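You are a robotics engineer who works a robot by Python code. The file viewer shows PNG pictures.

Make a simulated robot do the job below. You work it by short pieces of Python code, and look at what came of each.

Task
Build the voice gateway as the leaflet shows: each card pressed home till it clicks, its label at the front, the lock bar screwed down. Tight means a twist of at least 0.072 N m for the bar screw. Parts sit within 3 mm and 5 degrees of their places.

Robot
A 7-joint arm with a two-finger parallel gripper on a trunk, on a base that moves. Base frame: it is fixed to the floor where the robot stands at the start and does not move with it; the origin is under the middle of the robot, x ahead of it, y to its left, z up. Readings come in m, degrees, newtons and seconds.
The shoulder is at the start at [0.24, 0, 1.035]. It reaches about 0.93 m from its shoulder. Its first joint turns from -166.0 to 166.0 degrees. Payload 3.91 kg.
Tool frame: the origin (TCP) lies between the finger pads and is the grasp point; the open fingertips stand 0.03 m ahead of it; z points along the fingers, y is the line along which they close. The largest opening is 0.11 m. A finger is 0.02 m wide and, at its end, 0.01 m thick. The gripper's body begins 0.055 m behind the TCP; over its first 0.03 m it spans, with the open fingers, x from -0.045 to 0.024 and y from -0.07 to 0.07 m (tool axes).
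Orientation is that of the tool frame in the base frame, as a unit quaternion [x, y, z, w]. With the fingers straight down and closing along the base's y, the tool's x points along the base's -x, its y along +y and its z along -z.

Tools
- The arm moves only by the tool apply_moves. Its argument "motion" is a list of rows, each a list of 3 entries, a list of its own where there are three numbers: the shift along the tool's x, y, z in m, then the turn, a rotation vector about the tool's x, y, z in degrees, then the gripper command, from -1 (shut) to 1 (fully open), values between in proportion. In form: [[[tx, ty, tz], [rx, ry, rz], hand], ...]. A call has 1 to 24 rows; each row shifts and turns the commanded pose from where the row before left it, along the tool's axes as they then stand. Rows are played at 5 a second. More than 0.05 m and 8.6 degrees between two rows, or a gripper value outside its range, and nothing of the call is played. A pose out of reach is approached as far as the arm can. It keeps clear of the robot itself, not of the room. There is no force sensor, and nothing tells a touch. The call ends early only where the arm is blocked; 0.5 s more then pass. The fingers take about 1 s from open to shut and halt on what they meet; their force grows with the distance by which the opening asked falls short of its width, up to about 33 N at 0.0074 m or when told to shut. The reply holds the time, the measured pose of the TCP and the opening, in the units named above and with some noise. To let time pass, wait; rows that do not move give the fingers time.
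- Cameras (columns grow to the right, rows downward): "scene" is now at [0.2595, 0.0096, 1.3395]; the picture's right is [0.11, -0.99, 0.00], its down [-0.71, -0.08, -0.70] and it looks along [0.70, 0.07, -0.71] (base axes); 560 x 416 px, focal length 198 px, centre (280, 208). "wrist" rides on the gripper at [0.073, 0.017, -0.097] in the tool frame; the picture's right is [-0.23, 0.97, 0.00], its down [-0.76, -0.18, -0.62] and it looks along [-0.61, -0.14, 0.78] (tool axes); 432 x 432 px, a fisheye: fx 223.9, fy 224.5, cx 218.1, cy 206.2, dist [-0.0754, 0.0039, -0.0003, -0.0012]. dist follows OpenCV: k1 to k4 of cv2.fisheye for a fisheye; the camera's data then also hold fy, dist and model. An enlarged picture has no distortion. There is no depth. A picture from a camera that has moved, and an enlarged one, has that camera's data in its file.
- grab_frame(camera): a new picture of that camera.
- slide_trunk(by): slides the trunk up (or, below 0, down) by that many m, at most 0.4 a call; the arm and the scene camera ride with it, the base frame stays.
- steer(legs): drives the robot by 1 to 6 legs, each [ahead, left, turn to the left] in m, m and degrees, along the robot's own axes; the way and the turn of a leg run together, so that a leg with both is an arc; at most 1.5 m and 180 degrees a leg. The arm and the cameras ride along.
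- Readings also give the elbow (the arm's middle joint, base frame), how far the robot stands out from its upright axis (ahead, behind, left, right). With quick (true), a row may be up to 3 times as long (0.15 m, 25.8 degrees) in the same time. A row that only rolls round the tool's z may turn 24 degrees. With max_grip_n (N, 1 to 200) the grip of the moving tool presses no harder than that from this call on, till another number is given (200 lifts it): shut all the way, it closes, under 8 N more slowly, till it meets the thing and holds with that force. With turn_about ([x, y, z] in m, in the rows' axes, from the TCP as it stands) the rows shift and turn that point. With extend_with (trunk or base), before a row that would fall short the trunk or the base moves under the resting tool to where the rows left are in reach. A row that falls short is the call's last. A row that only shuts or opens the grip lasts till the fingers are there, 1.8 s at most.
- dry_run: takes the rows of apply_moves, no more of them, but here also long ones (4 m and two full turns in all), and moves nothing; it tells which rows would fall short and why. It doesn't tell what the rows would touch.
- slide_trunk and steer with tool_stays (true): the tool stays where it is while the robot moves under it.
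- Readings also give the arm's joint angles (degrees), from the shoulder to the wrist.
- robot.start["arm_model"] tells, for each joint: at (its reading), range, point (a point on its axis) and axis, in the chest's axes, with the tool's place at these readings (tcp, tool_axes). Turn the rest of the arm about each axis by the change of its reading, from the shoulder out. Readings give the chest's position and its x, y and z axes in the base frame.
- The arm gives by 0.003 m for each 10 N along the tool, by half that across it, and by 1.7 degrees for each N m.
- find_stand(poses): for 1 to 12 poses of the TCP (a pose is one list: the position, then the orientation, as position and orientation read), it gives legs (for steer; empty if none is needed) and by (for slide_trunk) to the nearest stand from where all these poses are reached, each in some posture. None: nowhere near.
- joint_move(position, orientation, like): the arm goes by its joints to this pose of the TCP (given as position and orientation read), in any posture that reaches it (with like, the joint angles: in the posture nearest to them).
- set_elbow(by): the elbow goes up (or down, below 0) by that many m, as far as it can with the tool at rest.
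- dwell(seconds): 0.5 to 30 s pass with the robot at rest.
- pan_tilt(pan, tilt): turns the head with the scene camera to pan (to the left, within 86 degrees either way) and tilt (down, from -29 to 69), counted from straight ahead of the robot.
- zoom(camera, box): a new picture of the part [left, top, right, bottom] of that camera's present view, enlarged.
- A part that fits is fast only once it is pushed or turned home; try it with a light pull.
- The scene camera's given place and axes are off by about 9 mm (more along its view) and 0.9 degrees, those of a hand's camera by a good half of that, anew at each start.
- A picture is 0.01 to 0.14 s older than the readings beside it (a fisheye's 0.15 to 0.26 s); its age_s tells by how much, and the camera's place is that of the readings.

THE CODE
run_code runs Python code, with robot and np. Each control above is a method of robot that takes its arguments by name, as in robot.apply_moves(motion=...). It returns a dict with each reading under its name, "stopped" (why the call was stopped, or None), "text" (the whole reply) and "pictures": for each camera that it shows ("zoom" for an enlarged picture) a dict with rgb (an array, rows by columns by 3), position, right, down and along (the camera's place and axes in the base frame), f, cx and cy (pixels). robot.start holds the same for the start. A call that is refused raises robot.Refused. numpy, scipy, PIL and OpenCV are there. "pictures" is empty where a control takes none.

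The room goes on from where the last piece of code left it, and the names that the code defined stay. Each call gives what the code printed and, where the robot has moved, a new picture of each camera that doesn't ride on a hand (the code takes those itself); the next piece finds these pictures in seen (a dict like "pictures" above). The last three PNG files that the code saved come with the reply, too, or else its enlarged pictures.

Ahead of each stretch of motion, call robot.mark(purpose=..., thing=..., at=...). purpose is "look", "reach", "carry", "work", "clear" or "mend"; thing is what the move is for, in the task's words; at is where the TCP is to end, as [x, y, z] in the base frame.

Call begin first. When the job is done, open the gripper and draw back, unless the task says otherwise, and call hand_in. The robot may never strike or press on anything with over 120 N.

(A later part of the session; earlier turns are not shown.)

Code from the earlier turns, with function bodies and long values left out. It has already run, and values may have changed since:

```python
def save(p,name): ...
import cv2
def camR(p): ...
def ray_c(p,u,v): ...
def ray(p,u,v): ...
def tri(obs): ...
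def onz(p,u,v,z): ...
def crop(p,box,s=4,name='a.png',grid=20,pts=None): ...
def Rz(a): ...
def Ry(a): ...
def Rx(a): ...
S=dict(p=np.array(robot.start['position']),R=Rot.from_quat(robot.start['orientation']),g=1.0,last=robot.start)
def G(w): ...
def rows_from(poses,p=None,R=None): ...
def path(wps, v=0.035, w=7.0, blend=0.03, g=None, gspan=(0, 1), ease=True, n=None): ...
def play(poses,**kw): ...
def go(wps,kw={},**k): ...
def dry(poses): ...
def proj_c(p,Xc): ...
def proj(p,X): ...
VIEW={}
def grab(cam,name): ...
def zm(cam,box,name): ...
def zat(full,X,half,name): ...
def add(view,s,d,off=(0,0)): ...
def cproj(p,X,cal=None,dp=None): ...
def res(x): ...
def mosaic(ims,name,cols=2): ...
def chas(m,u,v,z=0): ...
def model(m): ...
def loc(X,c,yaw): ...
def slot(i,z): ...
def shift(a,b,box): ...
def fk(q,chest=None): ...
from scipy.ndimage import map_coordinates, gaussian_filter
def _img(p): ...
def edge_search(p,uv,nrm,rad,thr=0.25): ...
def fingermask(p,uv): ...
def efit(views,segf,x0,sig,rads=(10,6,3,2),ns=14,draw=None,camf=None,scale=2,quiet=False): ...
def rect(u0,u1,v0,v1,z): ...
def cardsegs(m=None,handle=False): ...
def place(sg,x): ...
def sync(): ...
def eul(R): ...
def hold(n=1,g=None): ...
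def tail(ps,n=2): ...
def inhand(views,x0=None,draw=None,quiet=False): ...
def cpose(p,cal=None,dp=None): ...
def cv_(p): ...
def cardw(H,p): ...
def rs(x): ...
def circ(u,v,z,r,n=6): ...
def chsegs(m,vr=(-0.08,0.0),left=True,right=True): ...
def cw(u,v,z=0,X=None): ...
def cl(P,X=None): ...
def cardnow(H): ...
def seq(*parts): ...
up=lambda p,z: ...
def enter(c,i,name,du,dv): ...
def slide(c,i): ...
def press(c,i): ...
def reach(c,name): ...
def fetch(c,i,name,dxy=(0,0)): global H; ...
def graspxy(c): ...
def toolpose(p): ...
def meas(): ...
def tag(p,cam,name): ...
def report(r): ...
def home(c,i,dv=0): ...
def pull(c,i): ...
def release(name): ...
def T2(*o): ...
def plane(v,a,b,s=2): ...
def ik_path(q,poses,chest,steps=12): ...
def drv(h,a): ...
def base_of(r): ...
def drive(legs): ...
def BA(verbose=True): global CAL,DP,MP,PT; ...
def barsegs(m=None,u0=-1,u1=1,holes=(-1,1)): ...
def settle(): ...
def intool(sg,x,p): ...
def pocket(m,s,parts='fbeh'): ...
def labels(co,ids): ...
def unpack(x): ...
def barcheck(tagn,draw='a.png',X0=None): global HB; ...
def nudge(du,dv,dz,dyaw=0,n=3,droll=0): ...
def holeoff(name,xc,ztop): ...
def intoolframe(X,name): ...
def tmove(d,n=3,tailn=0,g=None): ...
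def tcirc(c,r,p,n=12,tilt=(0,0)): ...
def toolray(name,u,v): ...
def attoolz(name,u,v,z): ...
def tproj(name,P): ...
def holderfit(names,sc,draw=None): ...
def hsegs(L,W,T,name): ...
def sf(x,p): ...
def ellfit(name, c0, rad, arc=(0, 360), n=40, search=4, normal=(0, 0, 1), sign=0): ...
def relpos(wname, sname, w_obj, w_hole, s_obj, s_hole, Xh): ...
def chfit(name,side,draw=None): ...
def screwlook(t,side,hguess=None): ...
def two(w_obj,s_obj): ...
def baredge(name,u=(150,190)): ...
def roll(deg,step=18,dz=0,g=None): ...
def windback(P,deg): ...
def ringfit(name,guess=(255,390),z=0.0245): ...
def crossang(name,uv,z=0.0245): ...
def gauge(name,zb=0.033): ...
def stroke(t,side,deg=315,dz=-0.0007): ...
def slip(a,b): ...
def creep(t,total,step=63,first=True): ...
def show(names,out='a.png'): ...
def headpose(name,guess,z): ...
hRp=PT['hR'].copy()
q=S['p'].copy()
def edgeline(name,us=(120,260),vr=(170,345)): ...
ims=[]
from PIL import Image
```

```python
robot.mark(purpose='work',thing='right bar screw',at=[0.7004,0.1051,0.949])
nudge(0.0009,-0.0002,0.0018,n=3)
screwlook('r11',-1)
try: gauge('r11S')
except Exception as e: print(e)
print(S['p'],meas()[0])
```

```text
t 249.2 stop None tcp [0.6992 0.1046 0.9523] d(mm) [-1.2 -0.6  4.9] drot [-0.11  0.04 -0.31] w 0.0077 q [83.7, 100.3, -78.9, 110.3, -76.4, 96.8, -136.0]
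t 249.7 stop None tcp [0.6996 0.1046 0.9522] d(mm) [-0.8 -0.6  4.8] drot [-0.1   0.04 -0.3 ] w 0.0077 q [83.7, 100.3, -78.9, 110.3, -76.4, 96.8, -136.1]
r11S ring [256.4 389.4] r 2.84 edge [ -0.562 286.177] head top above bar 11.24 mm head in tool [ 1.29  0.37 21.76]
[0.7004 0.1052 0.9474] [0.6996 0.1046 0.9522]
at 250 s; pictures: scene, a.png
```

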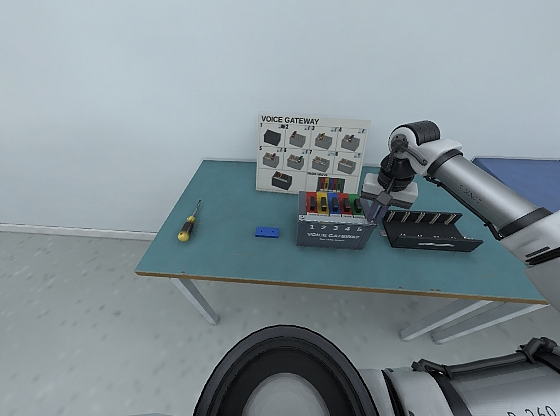

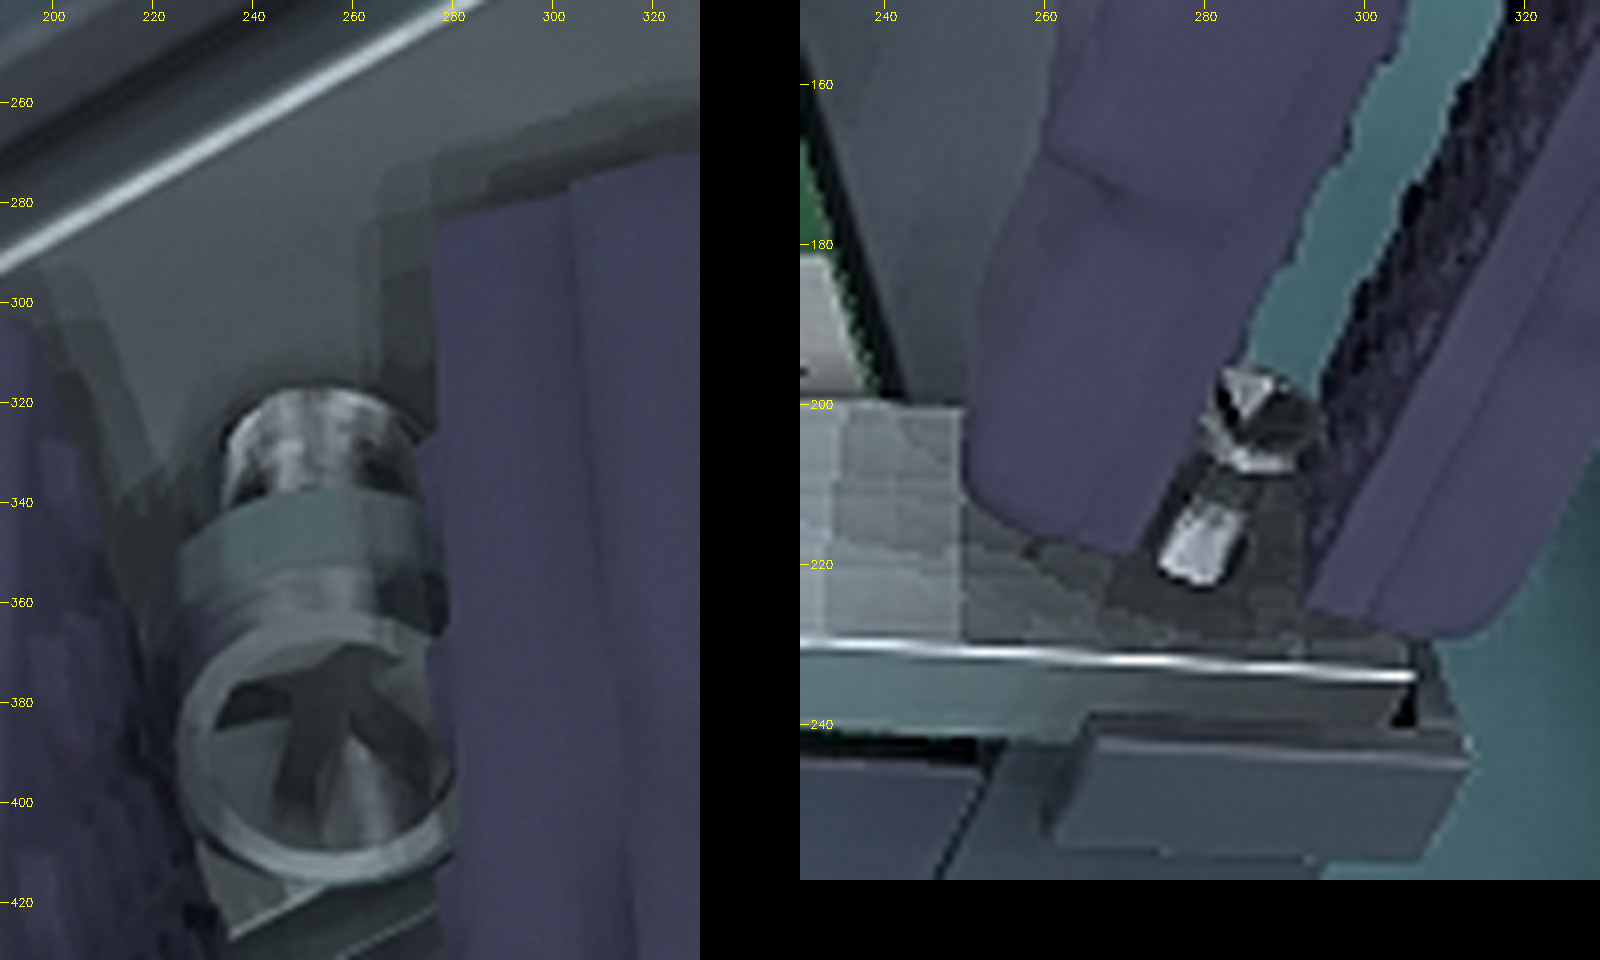

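```python
nudge(0.0003,0,-0.0028,n=3)
screwlook('r12',-1)
try: gauge('r12S')
except Exception as e: print(e)
print(S['p'],meas()[0])
def bright(n,box,sc=8,gam=0.6):
    im=VIEW[n]['rgb'].astype(float)/255
    a=Image.fromarray((np.clip(im*1.8,0,1)**gam*255).astype(np.uint8)).crop(box)
    return a.resize((a.width*sc,a.height*sc),Image.BICUBIC)
ims=[bright(n+'S',[215,290,295,370],6) for n in ['r10','r11','r12']]
W=Image.new('RGB',(sum(i.width for i in ims),ims[0].height)); x=0
for i in ims: W.paste(i,(x,0)); x+=i.width
W.save('b.png')
```

```text
t 250.5 stop None tcp [0.7013 0.1037 0.9484] d(mm) [ 0.6 -1.5  3.8] drot [-0.08  0.01 -0.25] w 0.0077 q [83.7, 100.1, -79.2, 110.3, -76.9, 96.5, -136.0]
t 251.0 stop None tcp [0.7013 0.1037 0.9484] d(mm) [ 0.5 -1.5  3.8] drot [-0.09 -0.03 -0.24] w 0.0077 q [83.7, 100.1, -79.2, 110.4, -76.9, 96.5, -136.0]
r12S ring [256.5 388.9] r 2.85 edge [ -0.555 292.596] head top above bar 9.84 mm head in tool [ 0.5   0.2  23.16]
[0.7007 0.1052 0.9446] [0.7013 0.1037 0.9484]
at 251 s; pictures: scene, a.png, b.png
```

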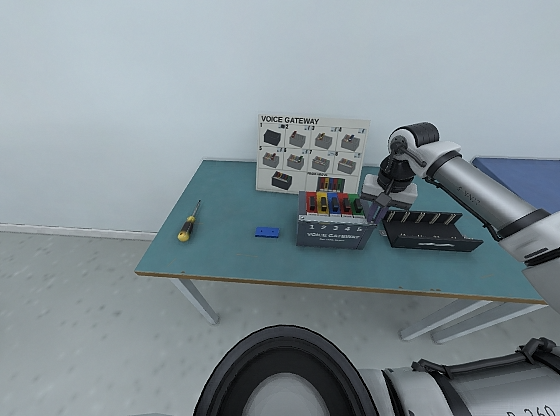

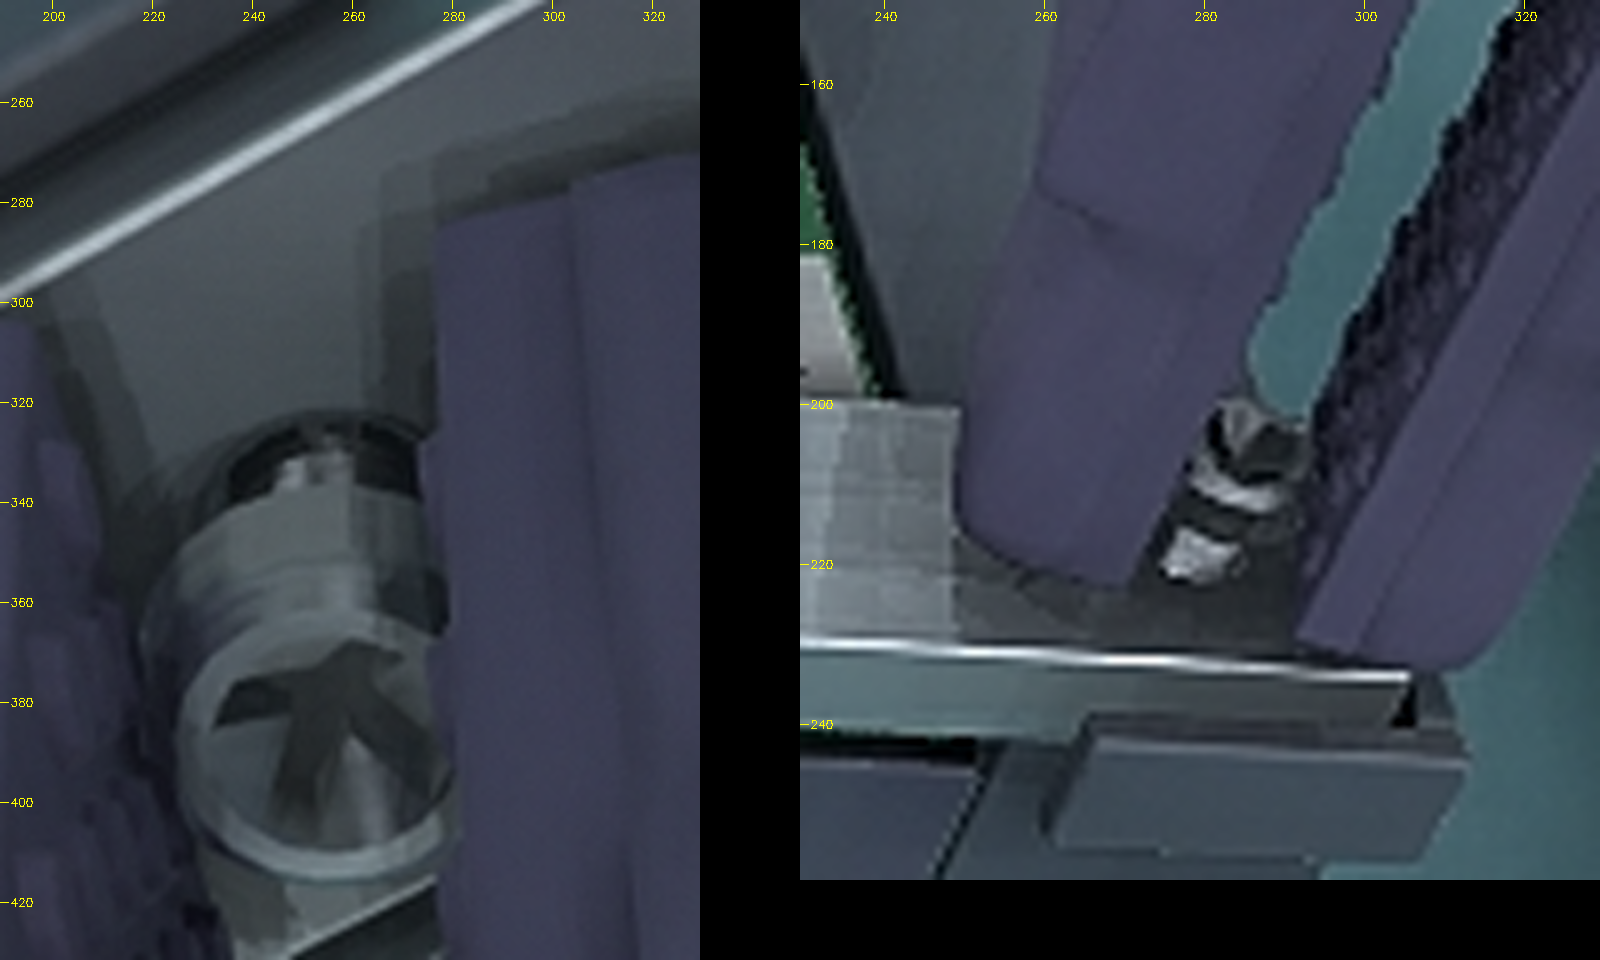

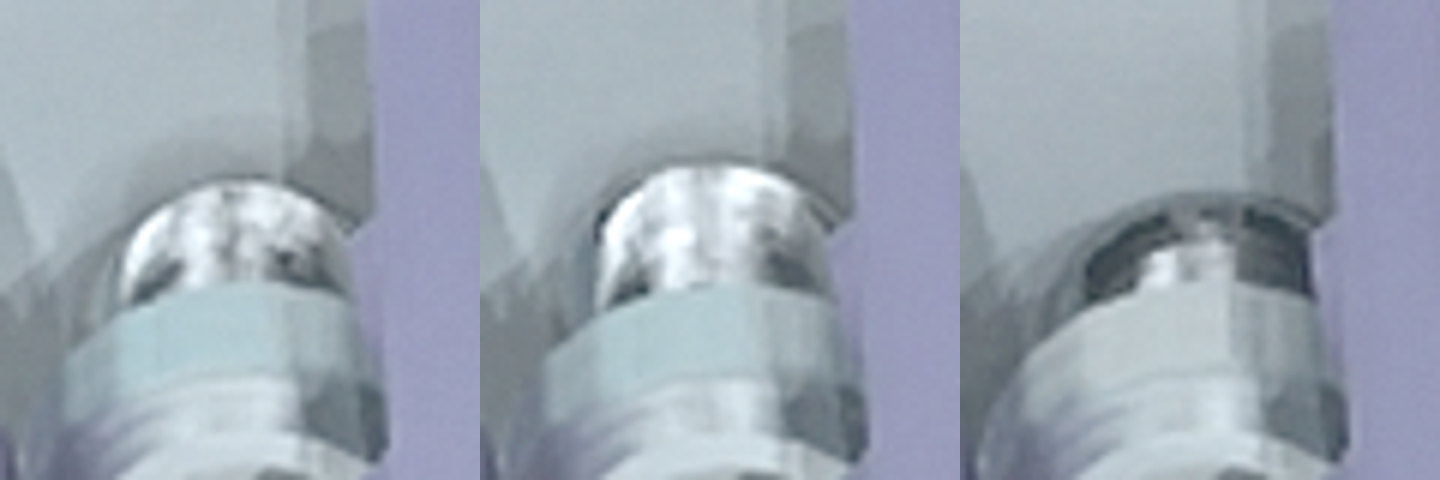

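```python
robot.mark(purpose='work',thing='right bar screw',at=[0.7007,0.1047,0.946])
def rollabout(deg,off,step=21,dz=0,p=None,R=None):
    p=S['p'].copy() if p is None else p; R=S['R'] if R is None else R
    n=int(np.ceil(abs(deg)/step)); c=p+R.apply(off)
    return [(c-(R*Rz(deg*(i+1)/n)).apply(off)+[0,0,dz*(i+1)/n],R*Rz(deg*(i+1)/n),S['g']) for i in range(n)]
p1=S['p']+[0,0,-0.0012]
ps=[(p1,S['R'],-1.0)]+rollabout(294,np.array([-0.0005,0,0]),21,-0.0007,p1)
play(ps); settle()
zm('wrist',[175,115,247,187],'r13S'); s=grab('scene','sr13'); a=zat(cv_(s),up(hRp,0.92),35,'sr13S')
mosaic([crop(VIEW['r13S'],[190,240,330,432],5,None,grid=20),crop(a,[230,150,330,260],8,None,grid=20)],'a.png')
print(S['p'],meas()[0])
```

```text
t 254.5 stop None tcp [0.7017 0.104  0.9485] d(mm) [ 0.9 -0.7  5.8] drot [-0.37 -0.06 -0.14] w 0.0077 q [85.2, 112.7, -87.6, 110.4, -68.2, 84.5, 154.1]
t 255.0 stop None tcp [0.7018 0.1039 0.9485] d(mm) [ 0.9 -0.7  5.8] drot [-0.4  -0.07 -0.15] w 0.0077 q [85.2, 112.8, -87.6, 110.4, -68.2, 84.5, 154.1]
[0.7009 0.1047 0.9427] [0.7018 0.1039 0.9485]
at 255 s; pictures: scene, a.png
```

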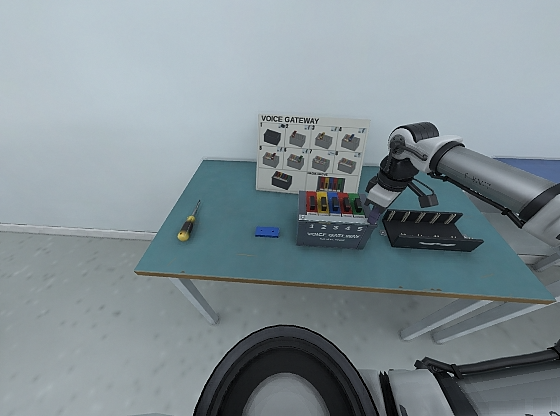

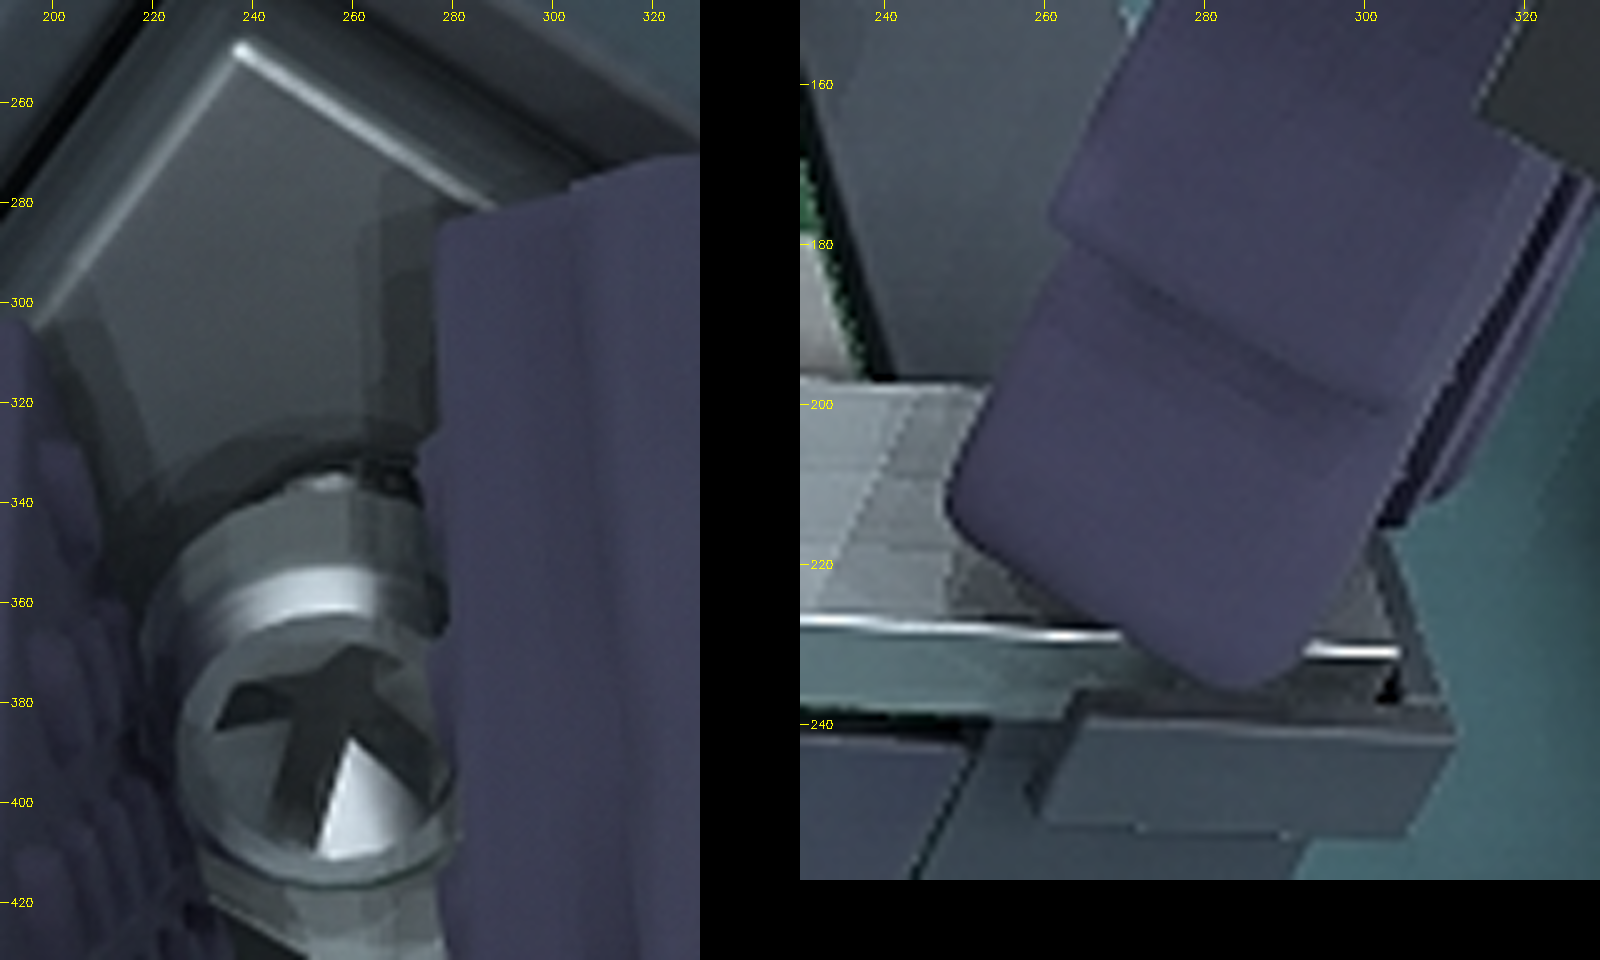

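```python
PS=np.array([0.7013,0.1045,0.9463])
windback(PS,312); settle()
zm('wrist',[175,115,247,187],'r14S'); 
try: gauge('r14S')
except Exception as e: print(e)
s=grab('scene','sr14'); a=zat(cv_(s),up(hRp,0.92),35,'sr14S')
mosaic([crop(VIEW['r14S'],[190,240,330,432],5,None,grid=20),crop(a,[230,150,330,260],8,None,grid=20)],'a.png')
print(S['p'],meas()[0],eul(S['R']))
```

```text
t 258.9 stop None tcp [0.7025 0.104  0.9497] d(mm) [ 1.2 -0.5  3.4] drot [ 0.08 -0.1   0.24] w 0.0158 q [83.1, 98.5, -77.8, 109.9, -77.6, 98.3, -154.3]
t 259.4 stop None tcp [0.7025 0.1054 0.9504] d(mm) [1.2 0.9 4.1] drot [ 0.14  0.03 -0.09] w 0.0158 q [83.1, 98.5, -77.9, 109.9, -77.7, 98.3, -154.1]
r14S ring [248.2 369.1] r 2.84 edge [ -0.218 266.591] head top above bar 8.78 mm head in tool [ 2.64 -0.23 24.22]
[0.7013 0.1045 0.9463] [0.7025 0.1054 0.9504] [0. 0. 3.]
at 259 s; pictures: scene, a.png
```

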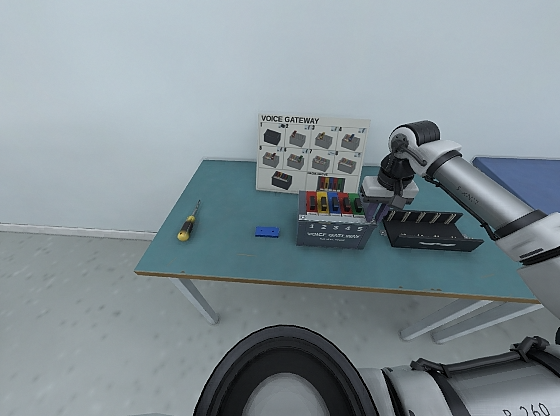

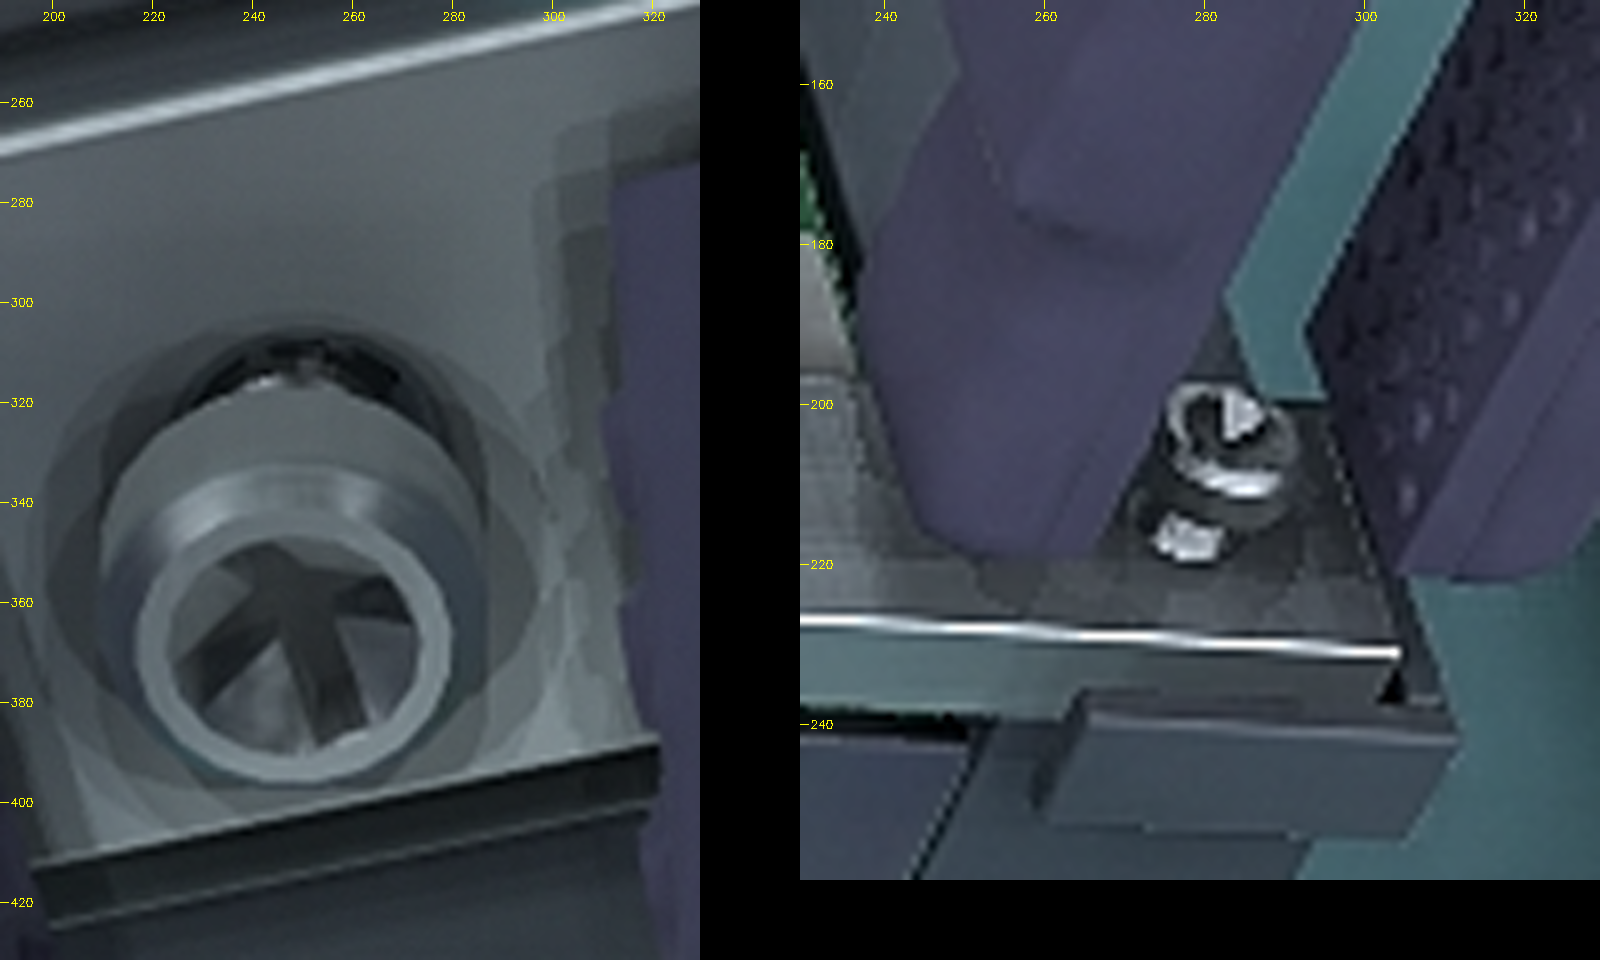

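```python
PS=np.array([0.6998,0.1046,0.9452])
play([(PS,S['R'],G(0.016))])
ims=stroke('r15',-1)
PS=PS+[0,0,-0.0004]
windback(PS,315); settle()
zm('wrist',[175,115,247,187],'r15S'); gauge('r15S')
mosaic(ims+[crop(VIEW['r15S'],[205,300,305,407],4,None,grid=0)],'a.png',3)
```

```text
t 259.9 stop None tcp [0.7012 0.1052 0.9477] d(mm) [1.4 0.6 2.5] drot [ 0.09 -0.05 -0.02] w 0.0158 q [83.5, 98.4, -77.9, 110.3, -77.7, 98.2, -154.0]
t 260.7 stop None tcp [0.7012 0.1047 0.9476] d(mm) [1.4 0.1 2.4] drot [ 0.02 -0.04 -0.04] w 0.0081 q [83.5, 98.5, -77.9, 110.3, -77.8, 98.2, -154.0]
t 264.1 stop None tcp [0.7001 0.1039 0.9491] d(mm) [ 0.3 -0.7  4.6] drot [-0.23 -0.01 -0.02] w 0.0079 q [85.3, 111.7, -86.6, 110.5, -68.8, 85.6, 157.3]
t 267.8 stop None tcp [0.7003 0.1049 0.9503] d(mm) [0.5 0.3 5.5] drot [0.04 0.05 0.18] w 0.0157 q [83.4, 98.1, -77.2, 110.3, -77.8, 99.1, -154.0]
t 268.3 stop None tcp [0.7004 0.1054 0.9492] d(mm) [0.6 0.8 4.4] drot [-0.04  0.14 -0.1 ] w 0.0157 q [83.4, 98.1, -77.2, 110.3, -77.8, 99.0, -153.8]
r15S ring [252.2 385.7] r 2.81 edge [ -0.213 288.992] head top above bar 7.93 mm head in tool [-0.1  -0.43 25.07]
at 268 s; pictures: scene, a.png
```

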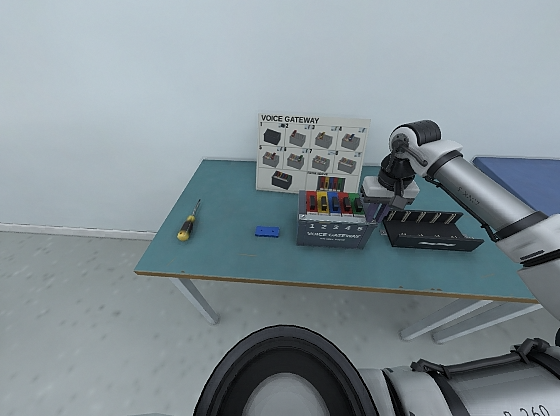

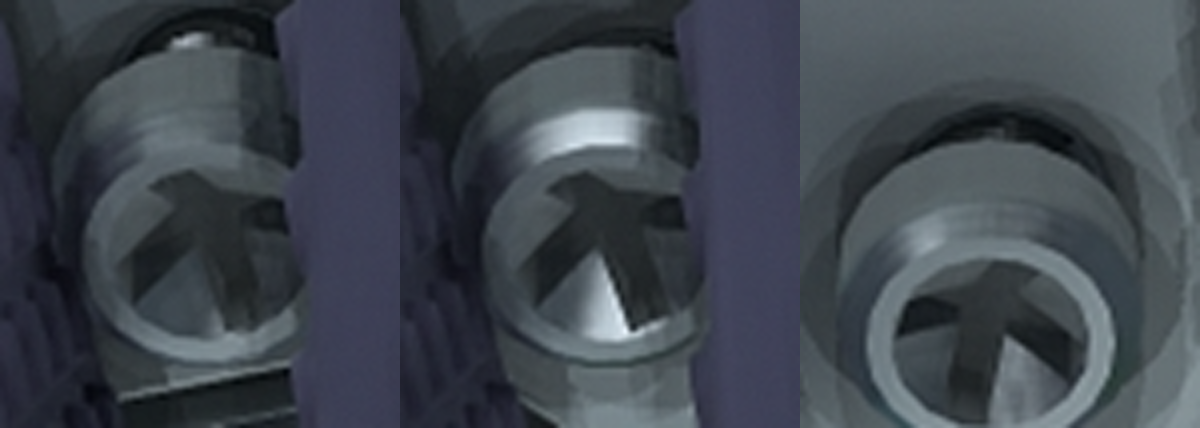

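```python
robot.mark(purpose='work',thing='right bar screw',at=[0.7003,0.1046,0.947])
allims=[]
for t in ['r16','r17']:
    ims=stroke(t,-1)
    PS=PS+[0,0,-0.0006]
    windback(PS,315); settle()
    zm('wrist',[175,115,247,187],t+'S'); gauge(t+'S')
    allims+=ims+[crop(VIEW[t+'S'],[205,320,305,427],4,None,grid=0)]
mosaic(allims,'a.png',3); print(PS)
```

```text
t 269.1 stop None tcp [0.7002 0.1045 0.9495] d(mm) [ 0.4 -0.1  4.7] drot [-0.17 -0.06 -0.11] w 0.0075 q [83.4, 98.2, -77.3, 110.3, -77.9, 99.1, -153.8]
t 272.5 stop None tcp [0.6994 0.1032 0.9505] d(mm) [-0.4 -1.4  6.4] drot [-0.2   0.1  -0.12] w 0.0074 q [85.2, 110.6, -85.6, 110.1, -69.3, 87.2, 157.6]
t 276.2 stop None tcp [0.6997 0.1046 0.9483] d(mm) [-0.1  0.   4.1] drot [-0.12  0.41  0.23] w 0.0164 q [82.9, 97.0, -77.2, 110.3, -78.8, 99.7, -153.9]
t 276.7 stop None tcp [0.7012 0.104  0.9488] d(mm) [ 1.4 -0.6  4.6] drot [-0.03  0.12 -0.04] w 0.0164 q [83.1, 96.9, -77.2, 110.5, -78.9, 99.6, -153.6]
r16S ring [250.1 384.4] r 2.82 edge [ -0.211 289.325] head top above bar 7.49 mm head in tool [-0.14 -0.68 25.51]
t 277.7 stop None tcp [0.7009 0.103  0.9489] d(mm) [ 1.1 -1.6  4.7] drot [-0.22 -0.02  0.03] w 0.0075 q [83.1, 97.0, -77.2, 110.4, -79.0, 99.6, -153.6]
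t 281.4 stop None tcp [0.7003 0.1043 0.9489] d(mm) [ 0.5 -0.3  5.4] drot [-0.22  0.04 -0.23] w 0.0073 q [85.1, 109.5, -85.5, 110.5, -70.5, 87.3, 158.3]
t 285.2 stop None tcp [0.7008 0.1052 0.9489] d(mm) [1.  0.6 5.3] drot [ 0.15 -0.02  0.17] w 0.0163 q [83.1, 96.5, -76.8, 110.5, -79.1, 99.9, -153.8]
t 285.7 stop None tcp [0.7014 0.1047 0.9483] d(mm) [1.6 0.1 4.7] drot [ 0.12 -0.06 -0.17] w 0.0163 q [83.1, 96.5, -76.9, 110.4, -79.0, 99.9, -153.5]
r17S ring [250.  382.6] r 2.82 edge [ -0.214 290.511] head top above bar 6.83 mm head in tool [-0.28 -0.74 26.17]
[0.6998 0.1046 0.9436]
at 286 s; pictures: scene, a.png
```

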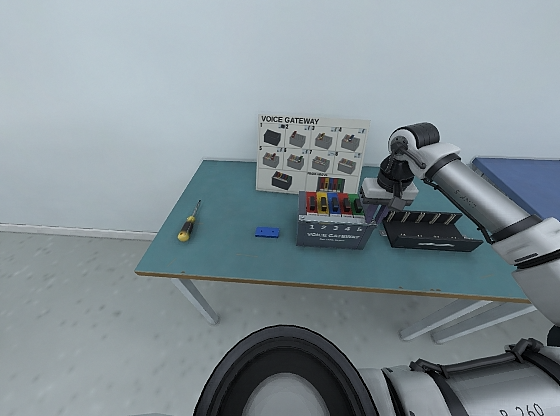

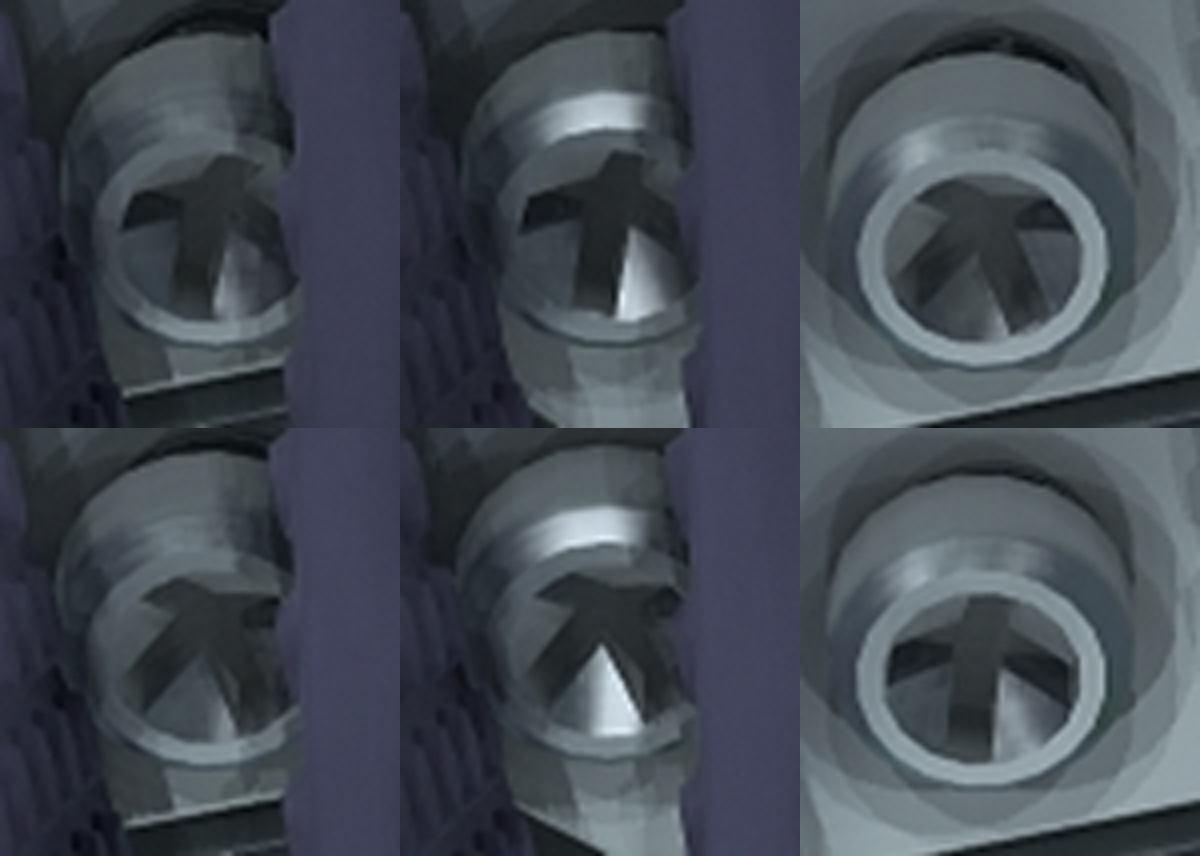

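```python
print([k for k in VIEW if k.endswith('S')][-70:])
s=grab('scene','sr17'); a=zat(cv_(s),up(hRp,0.92),35,'sr17S')
zm('wrist',[130,60,290,220],'r17A')
mosaic([crop(VIEW['r17S'],[160,240,340,432],5,None,grid=20),crop(a,[230,150,330,260],8,None,grid=20)],'a.png')
```

```text
['f1S', 'sf1S', 'h1S', 'sh1S', 'h2S', 'h3S', 'h4S', 'i1S', 'si1S', 'i2S', 'si2S', 'i3S', 'si3S', 'i4S', 'si4S', 'i5S', 'si5S', 'i6S', 'si6S', 'i7S', 'si7S', 'i8S', 'si8S', 'i9S', 'j1S', 'sj1S', 'j2aS', 'j2bS', 'j2S', 'j3aS', 'j3bS', 'j3S', 'j4aS', 'j4bS', 'j4S', 'j4xS', 'sj4xS', 'j8S', 'sj8S', 'k1S', 'k2S', 'k3S', 'k4S', 'm1S', 'sm1S', 'm2S', 'sm2S', 'm3S', 'sm3S', 'm4S', 'sm4S', 'r10S', 'sr10S', 'r11S', 'sr11S', 'r12S', 'sr12S', 'r13S', 'sr13S', 'r14S', 'sr14S', 'r15aS', 'r15bS', 'r15S', 'r16aS', 'r16bS', 'r16S', 'r17aS', 'r17bS', 'r17S']
at 286 s; pictures: a.png
```

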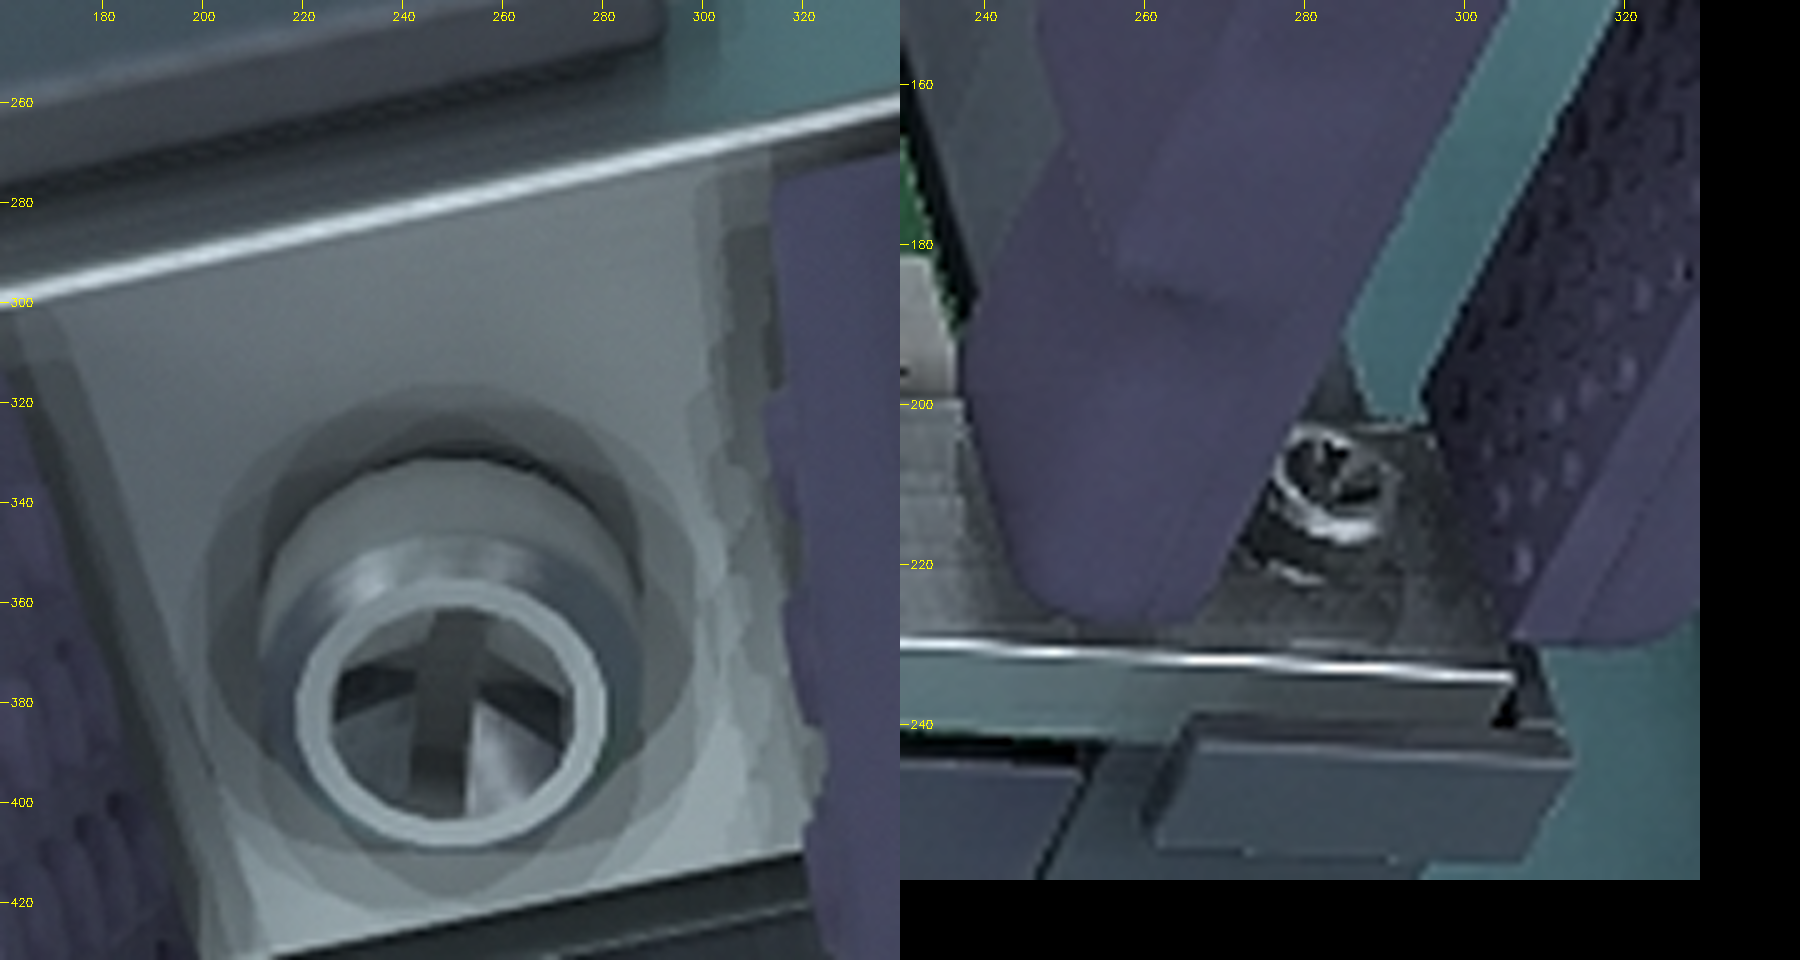

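```python
for n in ['j1S','j2S','j3S','j4S','j4xS','j8S','r14S','r15S','r16S','r17S']:
    try:
        gauge(n); print('   tcp',toolpose(VIEW[n])[0].round(4) if False else '', VIEW[n]['position'])
    except Exception as e: print(n,e)
mosaic([crop(VIEW[n],[160,240,340,432],3,None,grid=20) for n in ['j3S','j4S','j4xS','j8S']],'a.png',4)
```

```text
j1S ring [249. 389.] r 2.89 edge [  0.329 265.921] head top above bar 7.27 mm head in tool [-0.83 -0.99 25.73]
   tcp  [0.6229 0.2693 1.0448]
j2S ring [250.2 389.9] r 2.86 edge [  0.333 269.925] head top above bar 6.49 mm head in tool [-1.46 -0.99 26.51]
   tcp  [0.6212 0.2697 1.0449]
j3S ring [253.4 380.4] r 2.84 edge [  0.331 262.344] head top above bar 5.77 mm head in tool [-0.72 -0.43 27.23]
   tcp  [0.6242 0.2689 1.0467]
j4S ring [256.  378.4] r 2.81 edge [  0.331 263.095] head top above bar 4.98 mm head in tool [-1.   -0.17 28.02]
   tcp  [0.6243 0.2677 1.045 ]
j4xS ring [256.  378.4] r 2.81 edge [  0.331 263.095] head top above bar 4.98 mm head in tool [-1.   -0.17 28.02]
   tcp  [0.6243 0.2677 1.045 ]
j8S ring [260.1 370.5] r 2.81 edge [  0.333 256.061] head top above bar 4.35 mm head in tool [-0.45  0.47 28.65]
   tcp  [0.6229 0.2688 1.0459]
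r14S ring [248.2 369.1] r 2.84 edge [ -0.218 266.591] head top above bar 8.78 mm head in tool [ 2.64 -0.23 24.22]
   tcp  [0.6289 0.1182 1.0479]
r15S ring [252.2 385.7] r 2.81 edge [ -0.213 288.992] head top above bar 7.93 mm head in tool [-0.1  -0.43 25.07]
   tcp  [0.627  0.1185 1.0468]
r16S ring [250.1 384.4] r 2.82 edge [ -0.211 289.325] head top above bar 7.49 mm head in tool [-0.14 -0.68 25.51]
   tcp  [0.6277 0.1171 1.0464]
r17S ring [250.  382.6] r 2.82 edge [ -0.214 290.511] head top above bar 6.83 mm head in tool [-0.28 -0.74 26.17]
   tcp  [0.6276 0.1177 1.0456]
at 286 s; pictures: none, as the robot has not moved
```

```python
mosaic([crop(VIEW[n],[190,280,320,432],3,None,grid=20) for n in ['j2S','j3S','j4S','j8S','r15S','r16S','r17S']],'b.png',4)
```

```text
at 286 s; pictures: b.png
```

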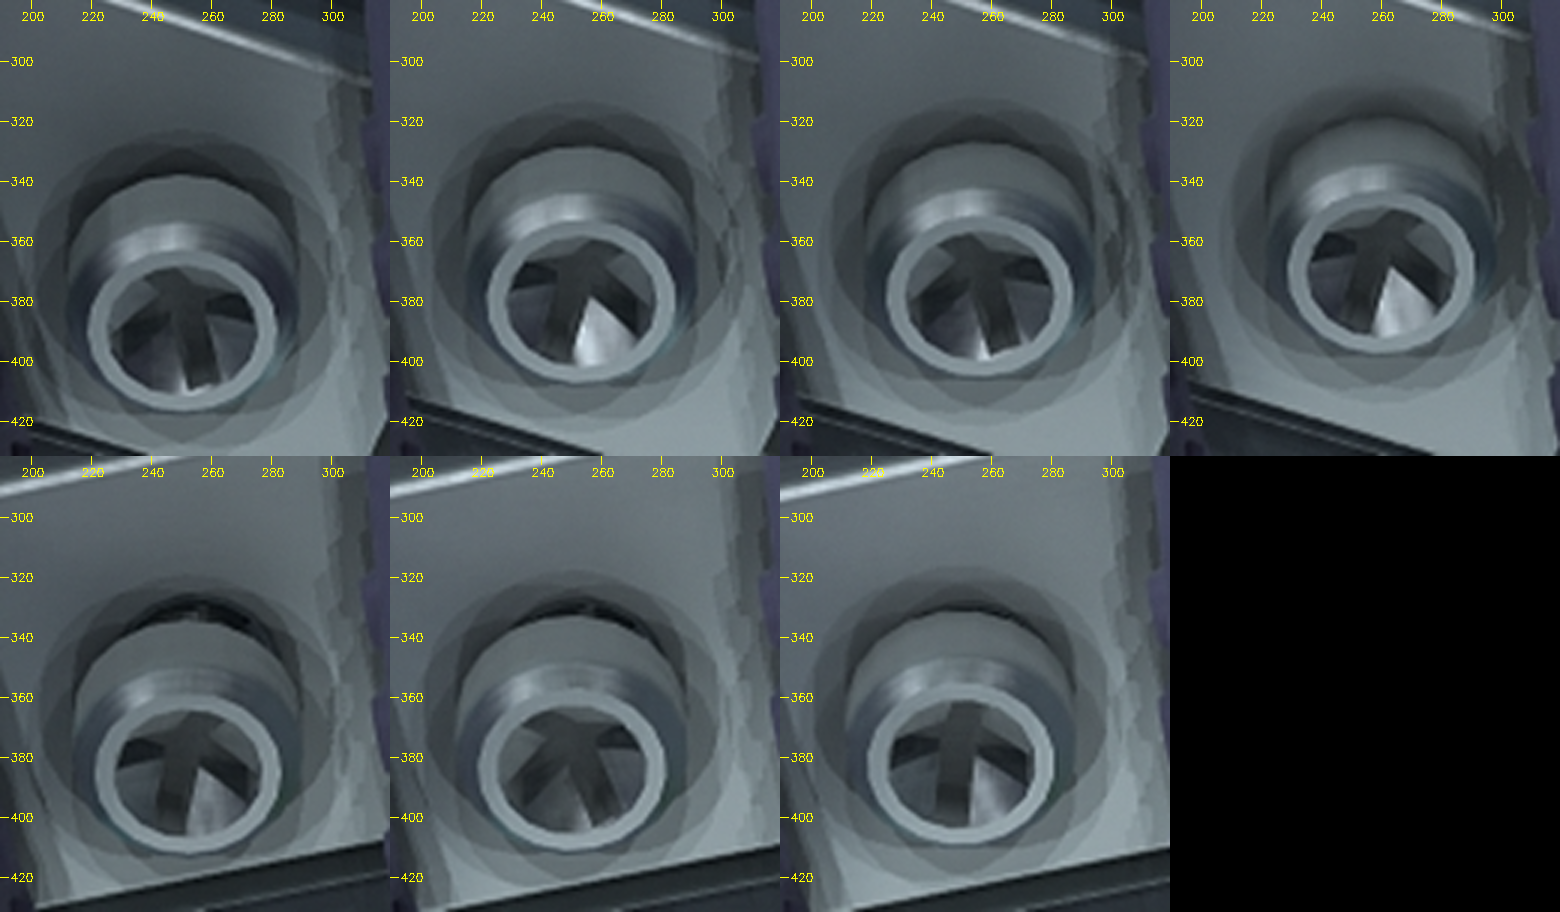

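```python
PS=np.array([0.6998,0.1043,0.9422])
play([(PS,S['R'],G(0.016))])
allims=[]
for t in ['r18']:
    ims=stroke(t,-1)
    PS=PS+[0,0,-0.0005]
    windback(PS,315); settle()
    zm('wrist',[175,115,247,187],t+'S'); gauge(t+'S')
    allims+=ims+[crop(VIEW[t+'S'],[205,320,305,427],4,None,grid=0)]
mosaic(allims,'a.png',3); print(PS)
```

```text
t 286.2 stop None tcp [0.6988 0.1032 0.9466] d(mm) [-1.  -1.1  4.4] drot [ 0.14  0.04 -0.16] w 0.0163 q [83.1, 96.4, -77.0, 110.4, -79.2, 99.9, -153.6]
t 287.0 stop None tcp [0.6989 0.1034 0.9466] d(mm) [-0.9 -0.9  4.4] drot [ 0.16  0.04 -0.16] w 0.0078 q [83.1, 96.4, -77.0, 110.4, -79.2, 99.9, -153.6]
t 290.7 stop None tcp [0.7004 0.1035 0.9464] d(mm) [ 0.6 -0.8  4.9] drot [-0.22 -0.04 -0.08] w 0.0077 q [85.3, 112.1, -87.3, 110.5, -68.6, 84.8, 157.2]
t 294.6 stop None tcp [0.702  0.1035 0.9467] d(mm) [ 2.2 -0.8  5. ] drot [0.06 0.11 0.27] w 0.0156 q [83.3, 98.0, -78.0, 110.3, -78.1, 98.4, -154.2]
t 295.1 stop None tcp [0.7003 0.1048 0.9474] d(mm) [0.5 0.5 5.7] drot [0.05 0.19 0.08] w 0.0156 q [83.3, 98.1, -78.1, 110.3, -78.1, 98.3, -154.0]
r18S ring [254.4 378.9] r 2.83 edge [ -0.213 289.752] head top above bar 6.38 mm head in tool [-0.2  -0.19 26.62]
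[0.6998 0.1043 0.9417]
at 295 s; pictures: scene, a.png
```

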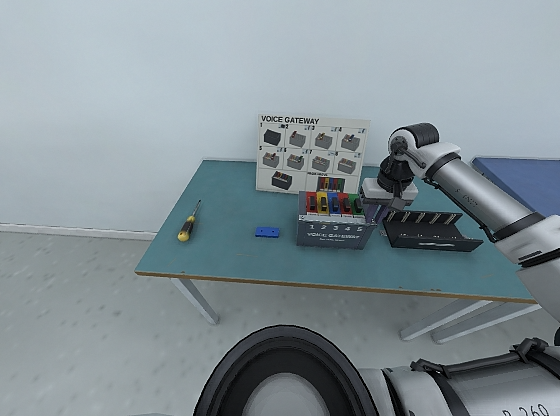

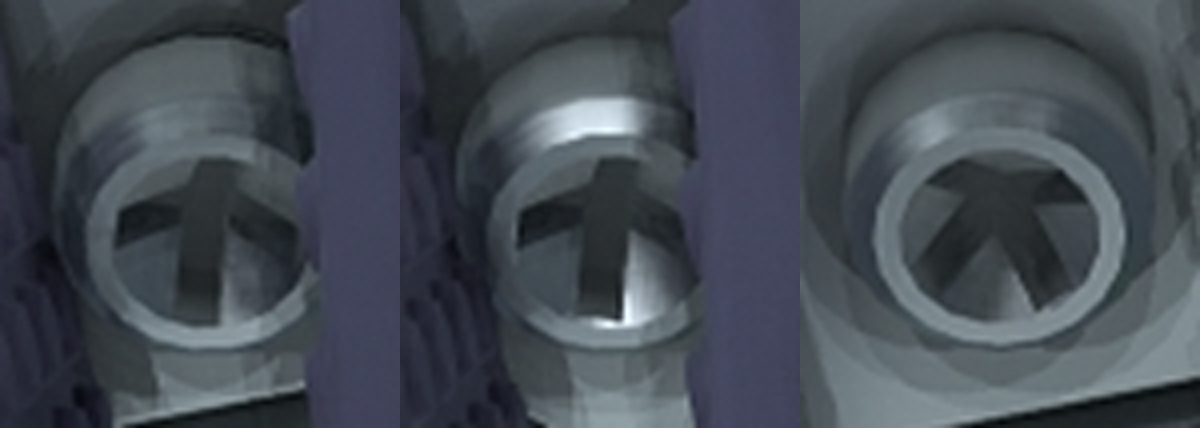

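```python
PS=np.array([0.6998,0.1043,0.9410])
play([(PS,S['R'],G(0.016))])
nm=creep('r19',315,step=105)
```

```text
t 295.7 stop None tcp [0.7    0.1032 0.9478] d(mm) [ 0.2 -1.1  6.8] drot [ 0.08 -0.03  0.02] w 0.0156 q [83.5, 98.0, -78.0, 110.4, -78.1, 98.4, -154.1]
t 296.4 stop None tcp [0.7001 0.1056 0.9473] d(mm) [0.3 1.3 6.3] drot [0.1  0.07 0.13] w 0.0076 q [83.5, 98.0, -78.0, 110.4, -78.1, 98.4, -154.1]
t 297.8 stop None tcp [0.7018 0.1047 0.9482] d(mm) [2.  0.4 7.4] drot [ 0.13 -0.13 -0.07] w 0.0071 q [85.0, 107.9, -84.3, 110.3, -71.2, 88.8, -51.5]
t 299.2 stop None tcp [0.7017 0.1032 0.9469] d(mm) [ 1.9 -1.1  6.4] drot [ 0.05 -0.16 -0.05] w 0.0071 q [85.1, 109.3, -85.6, 110.3, -70.4, 87.2, 52.8]
t 300.6 stop None tcp [0.7011 0.1039 0.947 ] d(mm) [ 1.3 -0.4  6.7] drot [-0.2  -0.07 -0.04] w 0.0076 q [85.2, 111.4, -86.7, 110.3, -69.0, 85.6, 157.4]
at 301 s; pictures: scene, a.png
```

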